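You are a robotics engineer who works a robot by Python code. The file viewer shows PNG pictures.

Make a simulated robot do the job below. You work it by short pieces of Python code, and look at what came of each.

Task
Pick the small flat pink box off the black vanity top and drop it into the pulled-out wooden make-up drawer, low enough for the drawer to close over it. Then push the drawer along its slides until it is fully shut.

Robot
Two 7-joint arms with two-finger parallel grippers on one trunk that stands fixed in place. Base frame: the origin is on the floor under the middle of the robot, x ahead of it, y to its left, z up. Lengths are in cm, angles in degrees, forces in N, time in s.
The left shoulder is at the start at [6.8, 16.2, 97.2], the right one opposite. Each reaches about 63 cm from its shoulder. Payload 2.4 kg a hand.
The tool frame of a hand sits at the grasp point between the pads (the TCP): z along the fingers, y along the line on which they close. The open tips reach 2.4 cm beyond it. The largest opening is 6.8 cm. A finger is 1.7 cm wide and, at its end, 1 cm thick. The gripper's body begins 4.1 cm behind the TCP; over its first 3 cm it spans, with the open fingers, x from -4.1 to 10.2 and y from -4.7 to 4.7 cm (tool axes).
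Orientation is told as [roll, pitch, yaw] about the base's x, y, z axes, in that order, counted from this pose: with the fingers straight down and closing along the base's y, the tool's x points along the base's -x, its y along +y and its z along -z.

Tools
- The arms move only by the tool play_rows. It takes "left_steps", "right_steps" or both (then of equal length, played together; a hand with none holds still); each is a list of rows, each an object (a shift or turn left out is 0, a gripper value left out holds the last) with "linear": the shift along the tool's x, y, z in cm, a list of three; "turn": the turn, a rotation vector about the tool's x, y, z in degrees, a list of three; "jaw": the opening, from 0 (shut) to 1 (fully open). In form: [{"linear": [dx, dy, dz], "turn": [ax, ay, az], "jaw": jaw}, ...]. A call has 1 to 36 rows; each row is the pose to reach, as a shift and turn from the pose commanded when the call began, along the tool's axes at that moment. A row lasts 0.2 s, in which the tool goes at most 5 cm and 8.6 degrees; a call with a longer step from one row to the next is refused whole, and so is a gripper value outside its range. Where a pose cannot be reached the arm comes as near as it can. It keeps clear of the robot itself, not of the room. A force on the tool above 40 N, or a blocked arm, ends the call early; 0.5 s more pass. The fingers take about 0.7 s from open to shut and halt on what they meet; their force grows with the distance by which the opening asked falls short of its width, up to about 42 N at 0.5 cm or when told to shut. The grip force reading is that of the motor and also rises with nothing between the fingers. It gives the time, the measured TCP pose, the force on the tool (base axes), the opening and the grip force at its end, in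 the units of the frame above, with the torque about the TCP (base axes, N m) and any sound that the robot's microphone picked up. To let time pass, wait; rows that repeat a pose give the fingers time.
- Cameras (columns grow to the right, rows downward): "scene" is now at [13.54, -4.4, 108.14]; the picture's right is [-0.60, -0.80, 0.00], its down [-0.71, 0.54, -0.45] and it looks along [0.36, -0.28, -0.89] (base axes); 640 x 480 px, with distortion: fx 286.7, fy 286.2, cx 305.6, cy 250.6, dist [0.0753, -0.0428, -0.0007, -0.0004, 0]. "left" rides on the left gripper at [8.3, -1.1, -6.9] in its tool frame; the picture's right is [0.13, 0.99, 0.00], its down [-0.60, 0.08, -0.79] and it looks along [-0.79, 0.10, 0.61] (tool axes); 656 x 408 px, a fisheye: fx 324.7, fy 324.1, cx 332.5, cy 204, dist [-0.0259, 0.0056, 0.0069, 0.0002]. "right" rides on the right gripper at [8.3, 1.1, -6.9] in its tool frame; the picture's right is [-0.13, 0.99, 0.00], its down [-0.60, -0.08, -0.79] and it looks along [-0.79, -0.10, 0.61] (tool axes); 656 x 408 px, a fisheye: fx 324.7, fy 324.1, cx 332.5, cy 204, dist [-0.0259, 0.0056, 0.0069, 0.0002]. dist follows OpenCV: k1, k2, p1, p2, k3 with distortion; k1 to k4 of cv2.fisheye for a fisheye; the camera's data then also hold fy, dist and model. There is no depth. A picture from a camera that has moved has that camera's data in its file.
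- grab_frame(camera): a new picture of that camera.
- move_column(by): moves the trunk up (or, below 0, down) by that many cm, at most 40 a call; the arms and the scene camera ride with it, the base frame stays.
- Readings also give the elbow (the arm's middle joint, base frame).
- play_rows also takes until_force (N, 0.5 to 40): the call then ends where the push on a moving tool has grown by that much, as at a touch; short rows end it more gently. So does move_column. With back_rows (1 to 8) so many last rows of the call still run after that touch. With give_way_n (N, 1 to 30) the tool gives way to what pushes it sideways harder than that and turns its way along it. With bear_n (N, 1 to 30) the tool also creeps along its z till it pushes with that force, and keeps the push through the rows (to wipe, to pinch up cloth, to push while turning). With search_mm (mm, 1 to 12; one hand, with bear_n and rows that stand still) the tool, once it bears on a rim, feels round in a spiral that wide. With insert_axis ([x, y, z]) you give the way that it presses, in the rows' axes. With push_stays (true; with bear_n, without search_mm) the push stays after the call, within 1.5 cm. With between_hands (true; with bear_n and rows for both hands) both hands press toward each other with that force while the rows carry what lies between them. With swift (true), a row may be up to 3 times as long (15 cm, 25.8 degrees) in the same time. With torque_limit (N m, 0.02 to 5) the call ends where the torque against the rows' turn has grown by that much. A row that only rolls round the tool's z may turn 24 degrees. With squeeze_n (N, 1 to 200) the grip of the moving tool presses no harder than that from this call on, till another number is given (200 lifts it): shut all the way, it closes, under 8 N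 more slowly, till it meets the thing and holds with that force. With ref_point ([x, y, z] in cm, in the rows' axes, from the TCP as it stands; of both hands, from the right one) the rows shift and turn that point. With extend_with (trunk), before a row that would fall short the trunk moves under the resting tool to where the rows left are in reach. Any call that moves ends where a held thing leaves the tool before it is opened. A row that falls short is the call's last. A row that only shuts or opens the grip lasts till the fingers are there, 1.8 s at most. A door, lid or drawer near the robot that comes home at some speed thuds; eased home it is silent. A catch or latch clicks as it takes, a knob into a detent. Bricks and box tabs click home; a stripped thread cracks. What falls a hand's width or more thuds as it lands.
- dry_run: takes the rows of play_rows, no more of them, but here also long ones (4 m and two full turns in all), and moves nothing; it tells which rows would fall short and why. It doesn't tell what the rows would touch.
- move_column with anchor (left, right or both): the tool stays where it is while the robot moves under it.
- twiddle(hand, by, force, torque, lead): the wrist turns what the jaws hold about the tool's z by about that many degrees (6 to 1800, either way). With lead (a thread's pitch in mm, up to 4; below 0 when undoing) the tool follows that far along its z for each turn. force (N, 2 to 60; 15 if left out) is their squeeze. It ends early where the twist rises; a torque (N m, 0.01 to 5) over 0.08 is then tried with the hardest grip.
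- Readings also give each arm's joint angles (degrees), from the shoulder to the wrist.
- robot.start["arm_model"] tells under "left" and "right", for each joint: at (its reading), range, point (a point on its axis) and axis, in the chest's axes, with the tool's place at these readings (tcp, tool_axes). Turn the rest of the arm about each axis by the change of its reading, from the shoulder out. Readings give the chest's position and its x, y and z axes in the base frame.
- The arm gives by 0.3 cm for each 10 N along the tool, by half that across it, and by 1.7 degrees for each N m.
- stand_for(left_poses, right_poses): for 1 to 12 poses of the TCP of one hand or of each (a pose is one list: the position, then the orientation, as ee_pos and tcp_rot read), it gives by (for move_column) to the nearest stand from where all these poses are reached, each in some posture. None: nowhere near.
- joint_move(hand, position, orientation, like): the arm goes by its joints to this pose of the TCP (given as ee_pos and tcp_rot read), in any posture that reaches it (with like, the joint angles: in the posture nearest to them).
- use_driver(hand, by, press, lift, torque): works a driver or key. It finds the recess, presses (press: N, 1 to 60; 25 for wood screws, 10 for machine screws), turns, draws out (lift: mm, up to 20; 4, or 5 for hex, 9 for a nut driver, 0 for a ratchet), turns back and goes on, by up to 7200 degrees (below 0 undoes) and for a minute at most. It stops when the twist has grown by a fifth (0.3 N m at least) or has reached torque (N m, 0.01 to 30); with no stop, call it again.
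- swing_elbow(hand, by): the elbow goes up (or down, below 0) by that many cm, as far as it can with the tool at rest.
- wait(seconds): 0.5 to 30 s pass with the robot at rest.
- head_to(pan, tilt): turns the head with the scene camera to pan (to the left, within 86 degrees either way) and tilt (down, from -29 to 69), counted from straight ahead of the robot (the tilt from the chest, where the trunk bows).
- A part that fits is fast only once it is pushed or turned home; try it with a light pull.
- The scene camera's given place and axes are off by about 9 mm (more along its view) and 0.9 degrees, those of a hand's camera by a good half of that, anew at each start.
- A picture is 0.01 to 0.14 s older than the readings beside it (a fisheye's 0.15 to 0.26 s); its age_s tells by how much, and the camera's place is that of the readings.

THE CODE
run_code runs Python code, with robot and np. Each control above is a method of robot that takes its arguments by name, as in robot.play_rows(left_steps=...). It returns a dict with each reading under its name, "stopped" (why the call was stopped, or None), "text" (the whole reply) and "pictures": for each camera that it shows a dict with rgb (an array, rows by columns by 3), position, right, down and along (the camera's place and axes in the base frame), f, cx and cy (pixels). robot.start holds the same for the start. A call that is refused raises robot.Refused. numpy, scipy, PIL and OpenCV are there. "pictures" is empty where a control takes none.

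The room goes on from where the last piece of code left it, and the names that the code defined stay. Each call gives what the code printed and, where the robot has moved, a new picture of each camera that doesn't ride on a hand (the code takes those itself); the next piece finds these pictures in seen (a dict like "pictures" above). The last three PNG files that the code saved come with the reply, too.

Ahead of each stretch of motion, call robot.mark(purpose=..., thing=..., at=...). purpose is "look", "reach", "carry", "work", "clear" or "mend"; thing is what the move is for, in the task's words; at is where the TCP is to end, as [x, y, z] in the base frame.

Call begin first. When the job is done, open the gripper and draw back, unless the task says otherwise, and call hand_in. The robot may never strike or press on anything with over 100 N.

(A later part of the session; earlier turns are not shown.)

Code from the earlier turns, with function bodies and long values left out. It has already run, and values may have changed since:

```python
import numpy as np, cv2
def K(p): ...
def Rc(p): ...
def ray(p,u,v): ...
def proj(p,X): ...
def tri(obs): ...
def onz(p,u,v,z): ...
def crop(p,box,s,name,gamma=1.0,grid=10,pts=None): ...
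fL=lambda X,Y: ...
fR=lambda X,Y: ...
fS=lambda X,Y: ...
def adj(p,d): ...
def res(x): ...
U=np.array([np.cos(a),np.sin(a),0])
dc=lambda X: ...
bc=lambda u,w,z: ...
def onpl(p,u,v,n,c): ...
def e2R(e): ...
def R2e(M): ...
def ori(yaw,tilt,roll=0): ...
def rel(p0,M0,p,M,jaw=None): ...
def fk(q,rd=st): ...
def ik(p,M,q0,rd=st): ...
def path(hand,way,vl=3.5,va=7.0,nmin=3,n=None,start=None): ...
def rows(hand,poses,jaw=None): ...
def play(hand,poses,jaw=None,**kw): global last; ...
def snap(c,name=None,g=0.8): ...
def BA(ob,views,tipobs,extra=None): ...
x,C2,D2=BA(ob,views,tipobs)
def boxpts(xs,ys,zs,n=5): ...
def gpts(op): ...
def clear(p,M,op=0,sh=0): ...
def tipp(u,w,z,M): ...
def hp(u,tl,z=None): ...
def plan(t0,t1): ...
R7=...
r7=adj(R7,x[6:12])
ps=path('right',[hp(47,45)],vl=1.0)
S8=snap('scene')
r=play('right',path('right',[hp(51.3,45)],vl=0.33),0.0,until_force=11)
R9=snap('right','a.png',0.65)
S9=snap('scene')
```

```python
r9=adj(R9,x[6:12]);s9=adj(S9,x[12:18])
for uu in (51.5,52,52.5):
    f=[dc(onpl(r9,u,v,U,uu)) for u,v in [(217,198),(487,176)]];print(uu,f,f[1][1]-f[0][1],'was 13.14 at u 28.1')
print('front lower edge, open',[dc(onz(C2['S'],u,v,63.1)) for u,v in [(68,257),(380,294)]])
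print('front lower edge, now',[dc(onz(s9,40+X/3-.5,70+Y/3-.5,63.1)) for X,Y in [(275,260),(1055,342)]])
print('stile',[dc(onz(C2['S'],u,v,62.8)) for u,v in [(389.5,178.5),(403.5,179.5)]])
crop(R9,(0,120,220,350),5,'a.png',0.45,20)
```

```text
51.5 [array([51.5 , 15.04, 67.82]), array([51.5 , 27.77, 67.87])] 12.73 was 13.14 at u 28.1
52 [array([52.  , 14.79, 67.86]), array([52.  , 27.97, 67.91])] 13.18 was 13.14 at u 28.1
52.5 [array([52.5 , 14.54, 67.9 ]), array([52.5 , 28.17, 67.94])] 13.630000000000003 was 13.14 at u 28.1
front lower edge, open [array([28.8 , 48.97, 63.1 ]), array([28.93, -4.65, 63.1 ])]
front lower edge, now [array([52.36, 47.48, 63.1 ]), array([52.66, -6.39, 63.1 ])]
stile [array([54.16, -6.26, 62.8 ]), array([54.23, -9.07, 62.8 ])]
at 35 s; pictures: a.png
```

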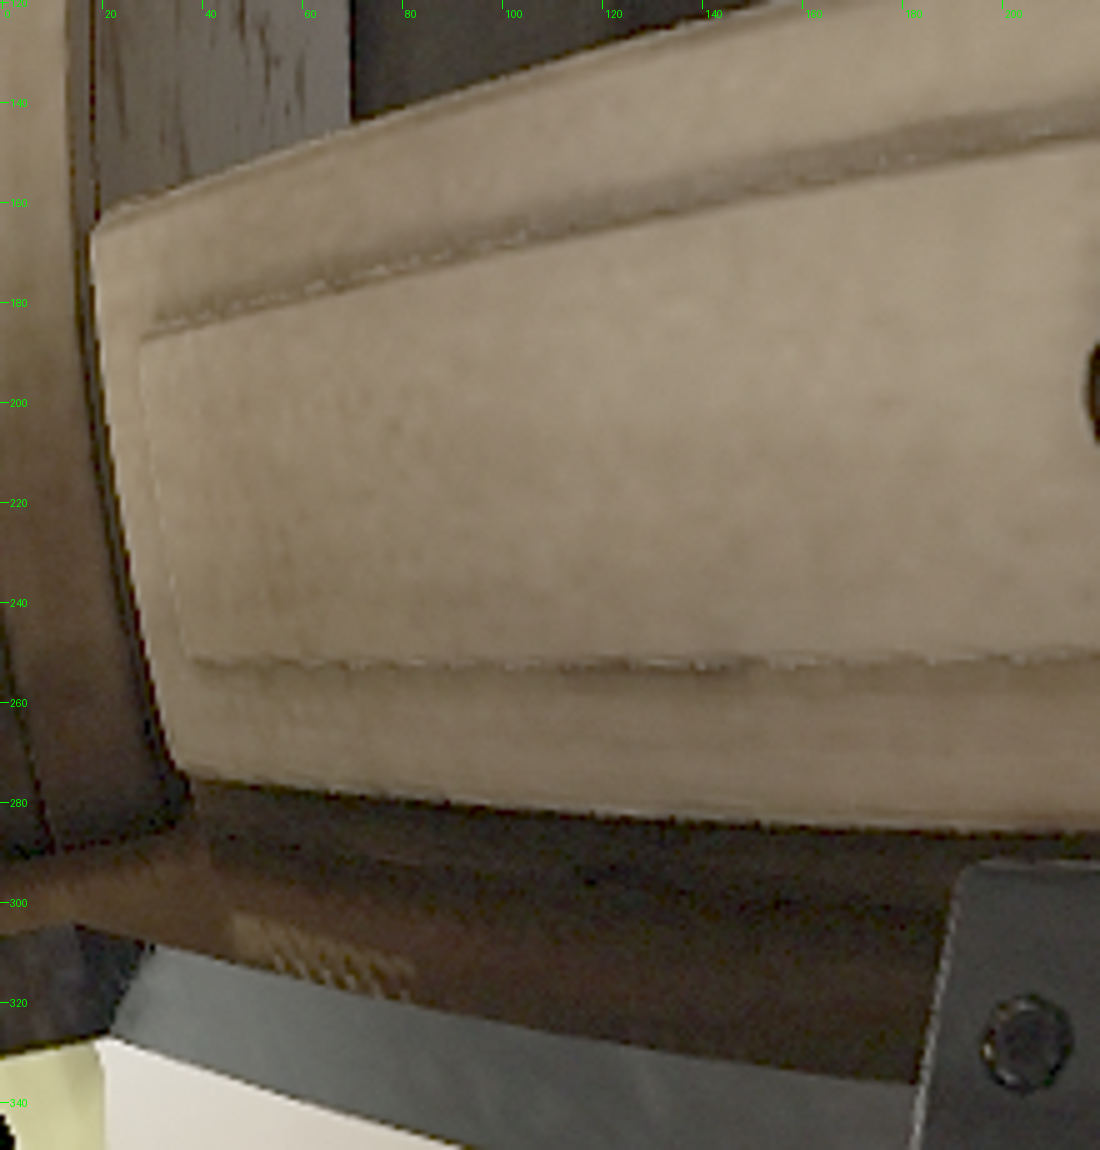

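```python
way=[(bc(43,21.1,68.0),ori(-45,45)),(bc(35,19,77),ori(-45,32))]
ps=path('right',way,vl=2.6)
jaw=[float(np.clip((44-dc(p)[0])/6,0,1)) for p,M in ps]
dr=robot.dry_run(right_steps=rows('right',ps))['text'];print(len(ps),dr,[clear(p,M,6.8*j,24.) for (p,M),j in zip(ps,jaw)][:5])
if dr.startswith('every'):
    robot.mark(purpose='clear',thing='make-up drawer',at=ps[-1][0].tolist())
    r=play('right',ps,jaw)
    R10=snap('right','a.png',0.65);S10=snap('scene');crop(S10,(40,70,460,290),3,'b.png',0.7,20);L10=snap('left','c.png',.7)
    print(proj(adj(R10,x[6:12]),[bc(52,14.8,67.85),bc(52,27.96,67.85)]))
```

```text
9 every row is in reach [{'front': 3.4, 'handle': 0.8, 'counter': 3.2}, {'front': 5.3, 'handle': 2.5, 'counter': 5.0}, {'front': 7.4, 'handle': 4.5, 'counter': 7.1}, {'front': 9.3, 'handle': 6.4, 'counter': 8.6}, {'front': 11.0, 'handle': 8.1, 'counter': 10.1}]
time_s: 38.3
left_ee_pos: [27.47, -3.79, 106.05]
left_tcp_rot: [0.1, 0.0, 0.0]
left_wrist_force: [1.1, -0.5, -0.7]
left_ft_torque: [-0.02, 0.03, -0.04]
left_opening: 6.78
left_gripper_force: 0.1
left_joint angles: [137.3, 4.7, -68.3, 82.0, 125.8, -115.1, 92.6]
left_elbow: [25.41, 15.55, 112.36]
right_ee_pos: [38.13, -11.03, 76.96]
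right_tcp_rot: [-0.3, -32.5, -44.6]
right_wrist_force: [0.0, 0.5, 0.1]
right_ft_torque: [-0.02, -0.04, 0.02]
right_opening: 6.8
right_gripper_force: 0.1
right_joint angles: [102.9, 29.9, -107.2, 119.4, 60.3, -98.8, 136.2]
right_elbow: [28.7, -26.01, 96.94]
right joints allow a turn about the tool's z of: [50.0, -320.0]
trunk travel left (down, up): [-18.8, 66.1]
chest position: [5.36, -0.13, 97.41]
chest axes: [[0.9799, 0.0002, -0.1994], [0.0, 1.0, 0.0008], [0.1994, -0.0008, 0.9799]]
head pan, tilt: [-37.2, 62.8]
aim [ 38.18 -11.31  77.  ] [  0. -32. -45.]
[[302.06718083 120.27065468]
 [446.45834198 110.19185222]]
at 38 s; pictures: scene, a.png, b.png, c.png
```

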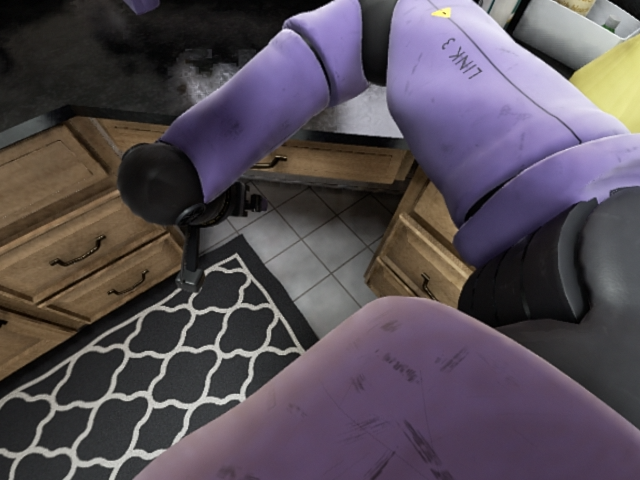

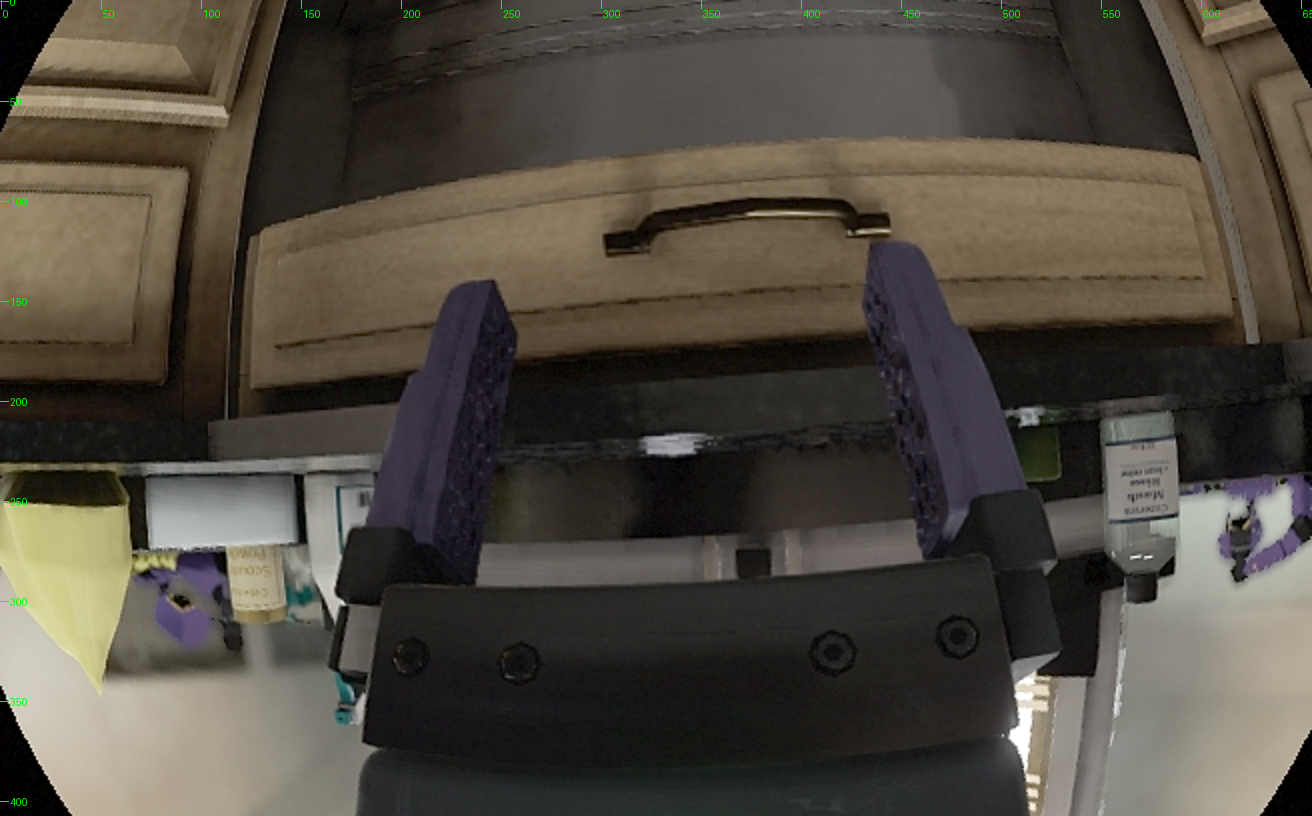

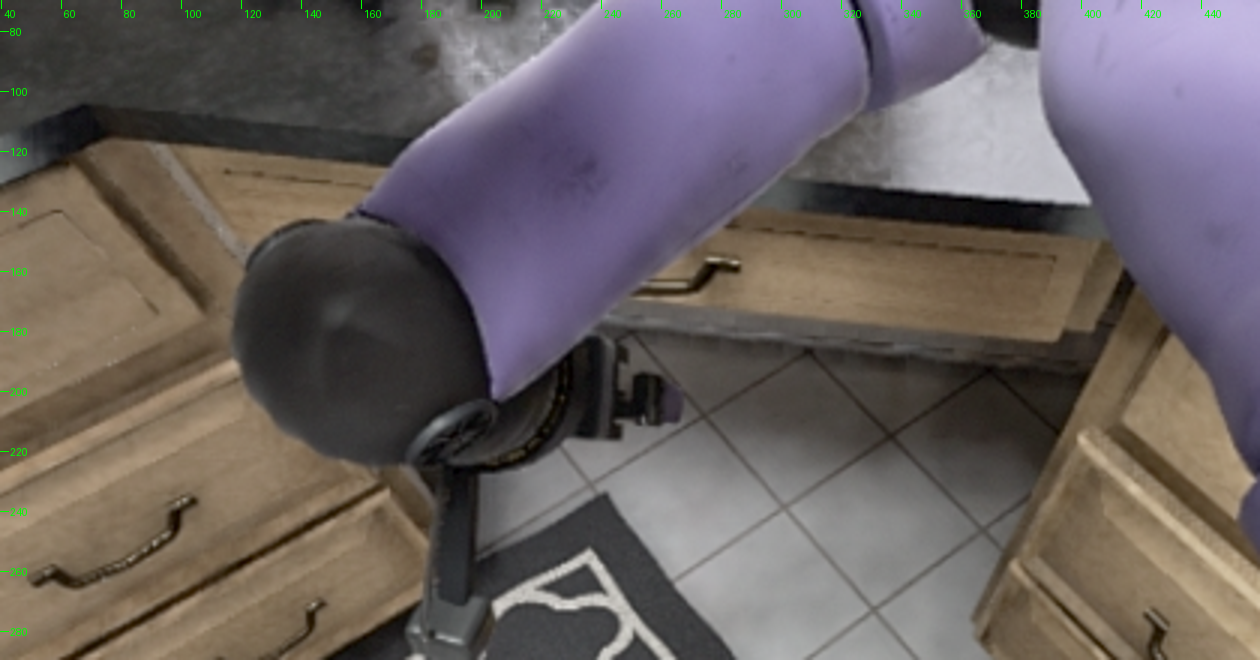

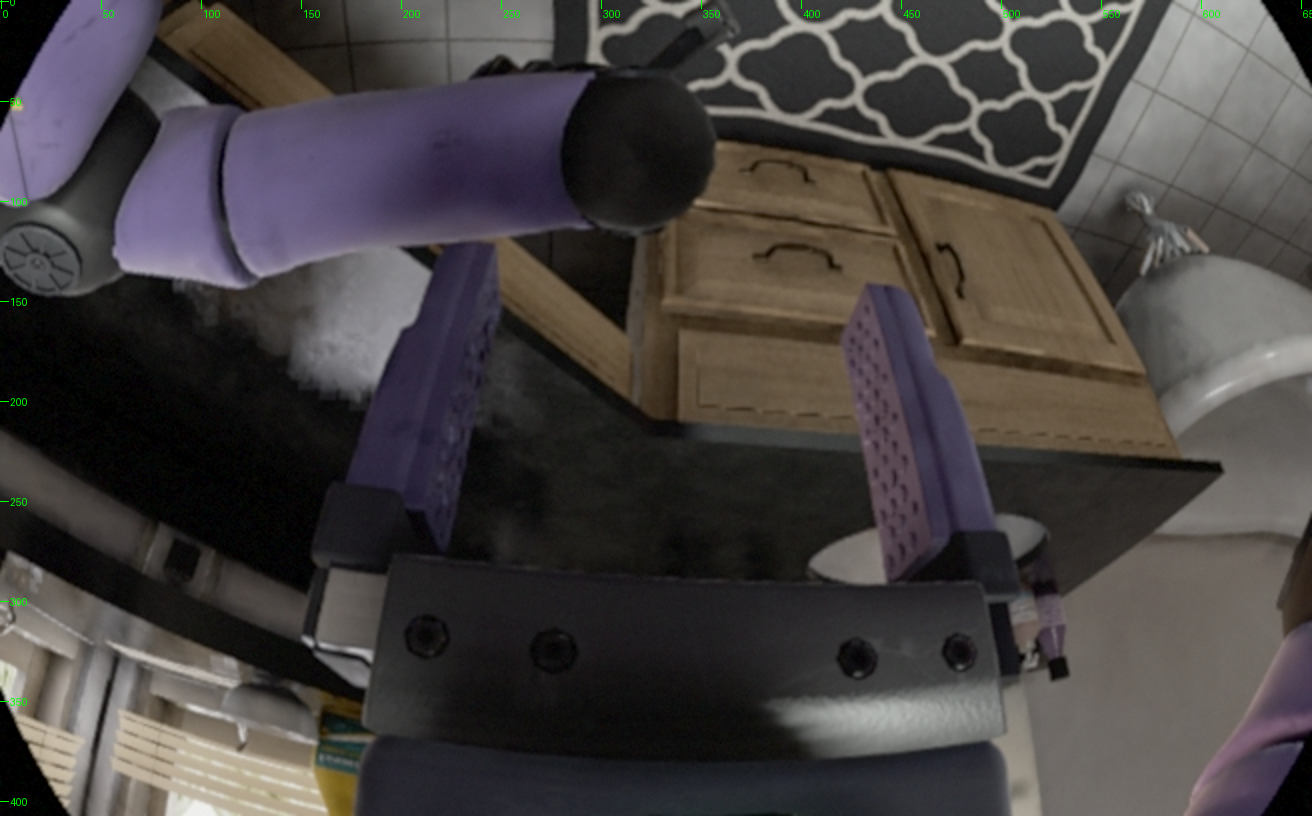

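Request:
hand_in()

```text
Handed in.
```

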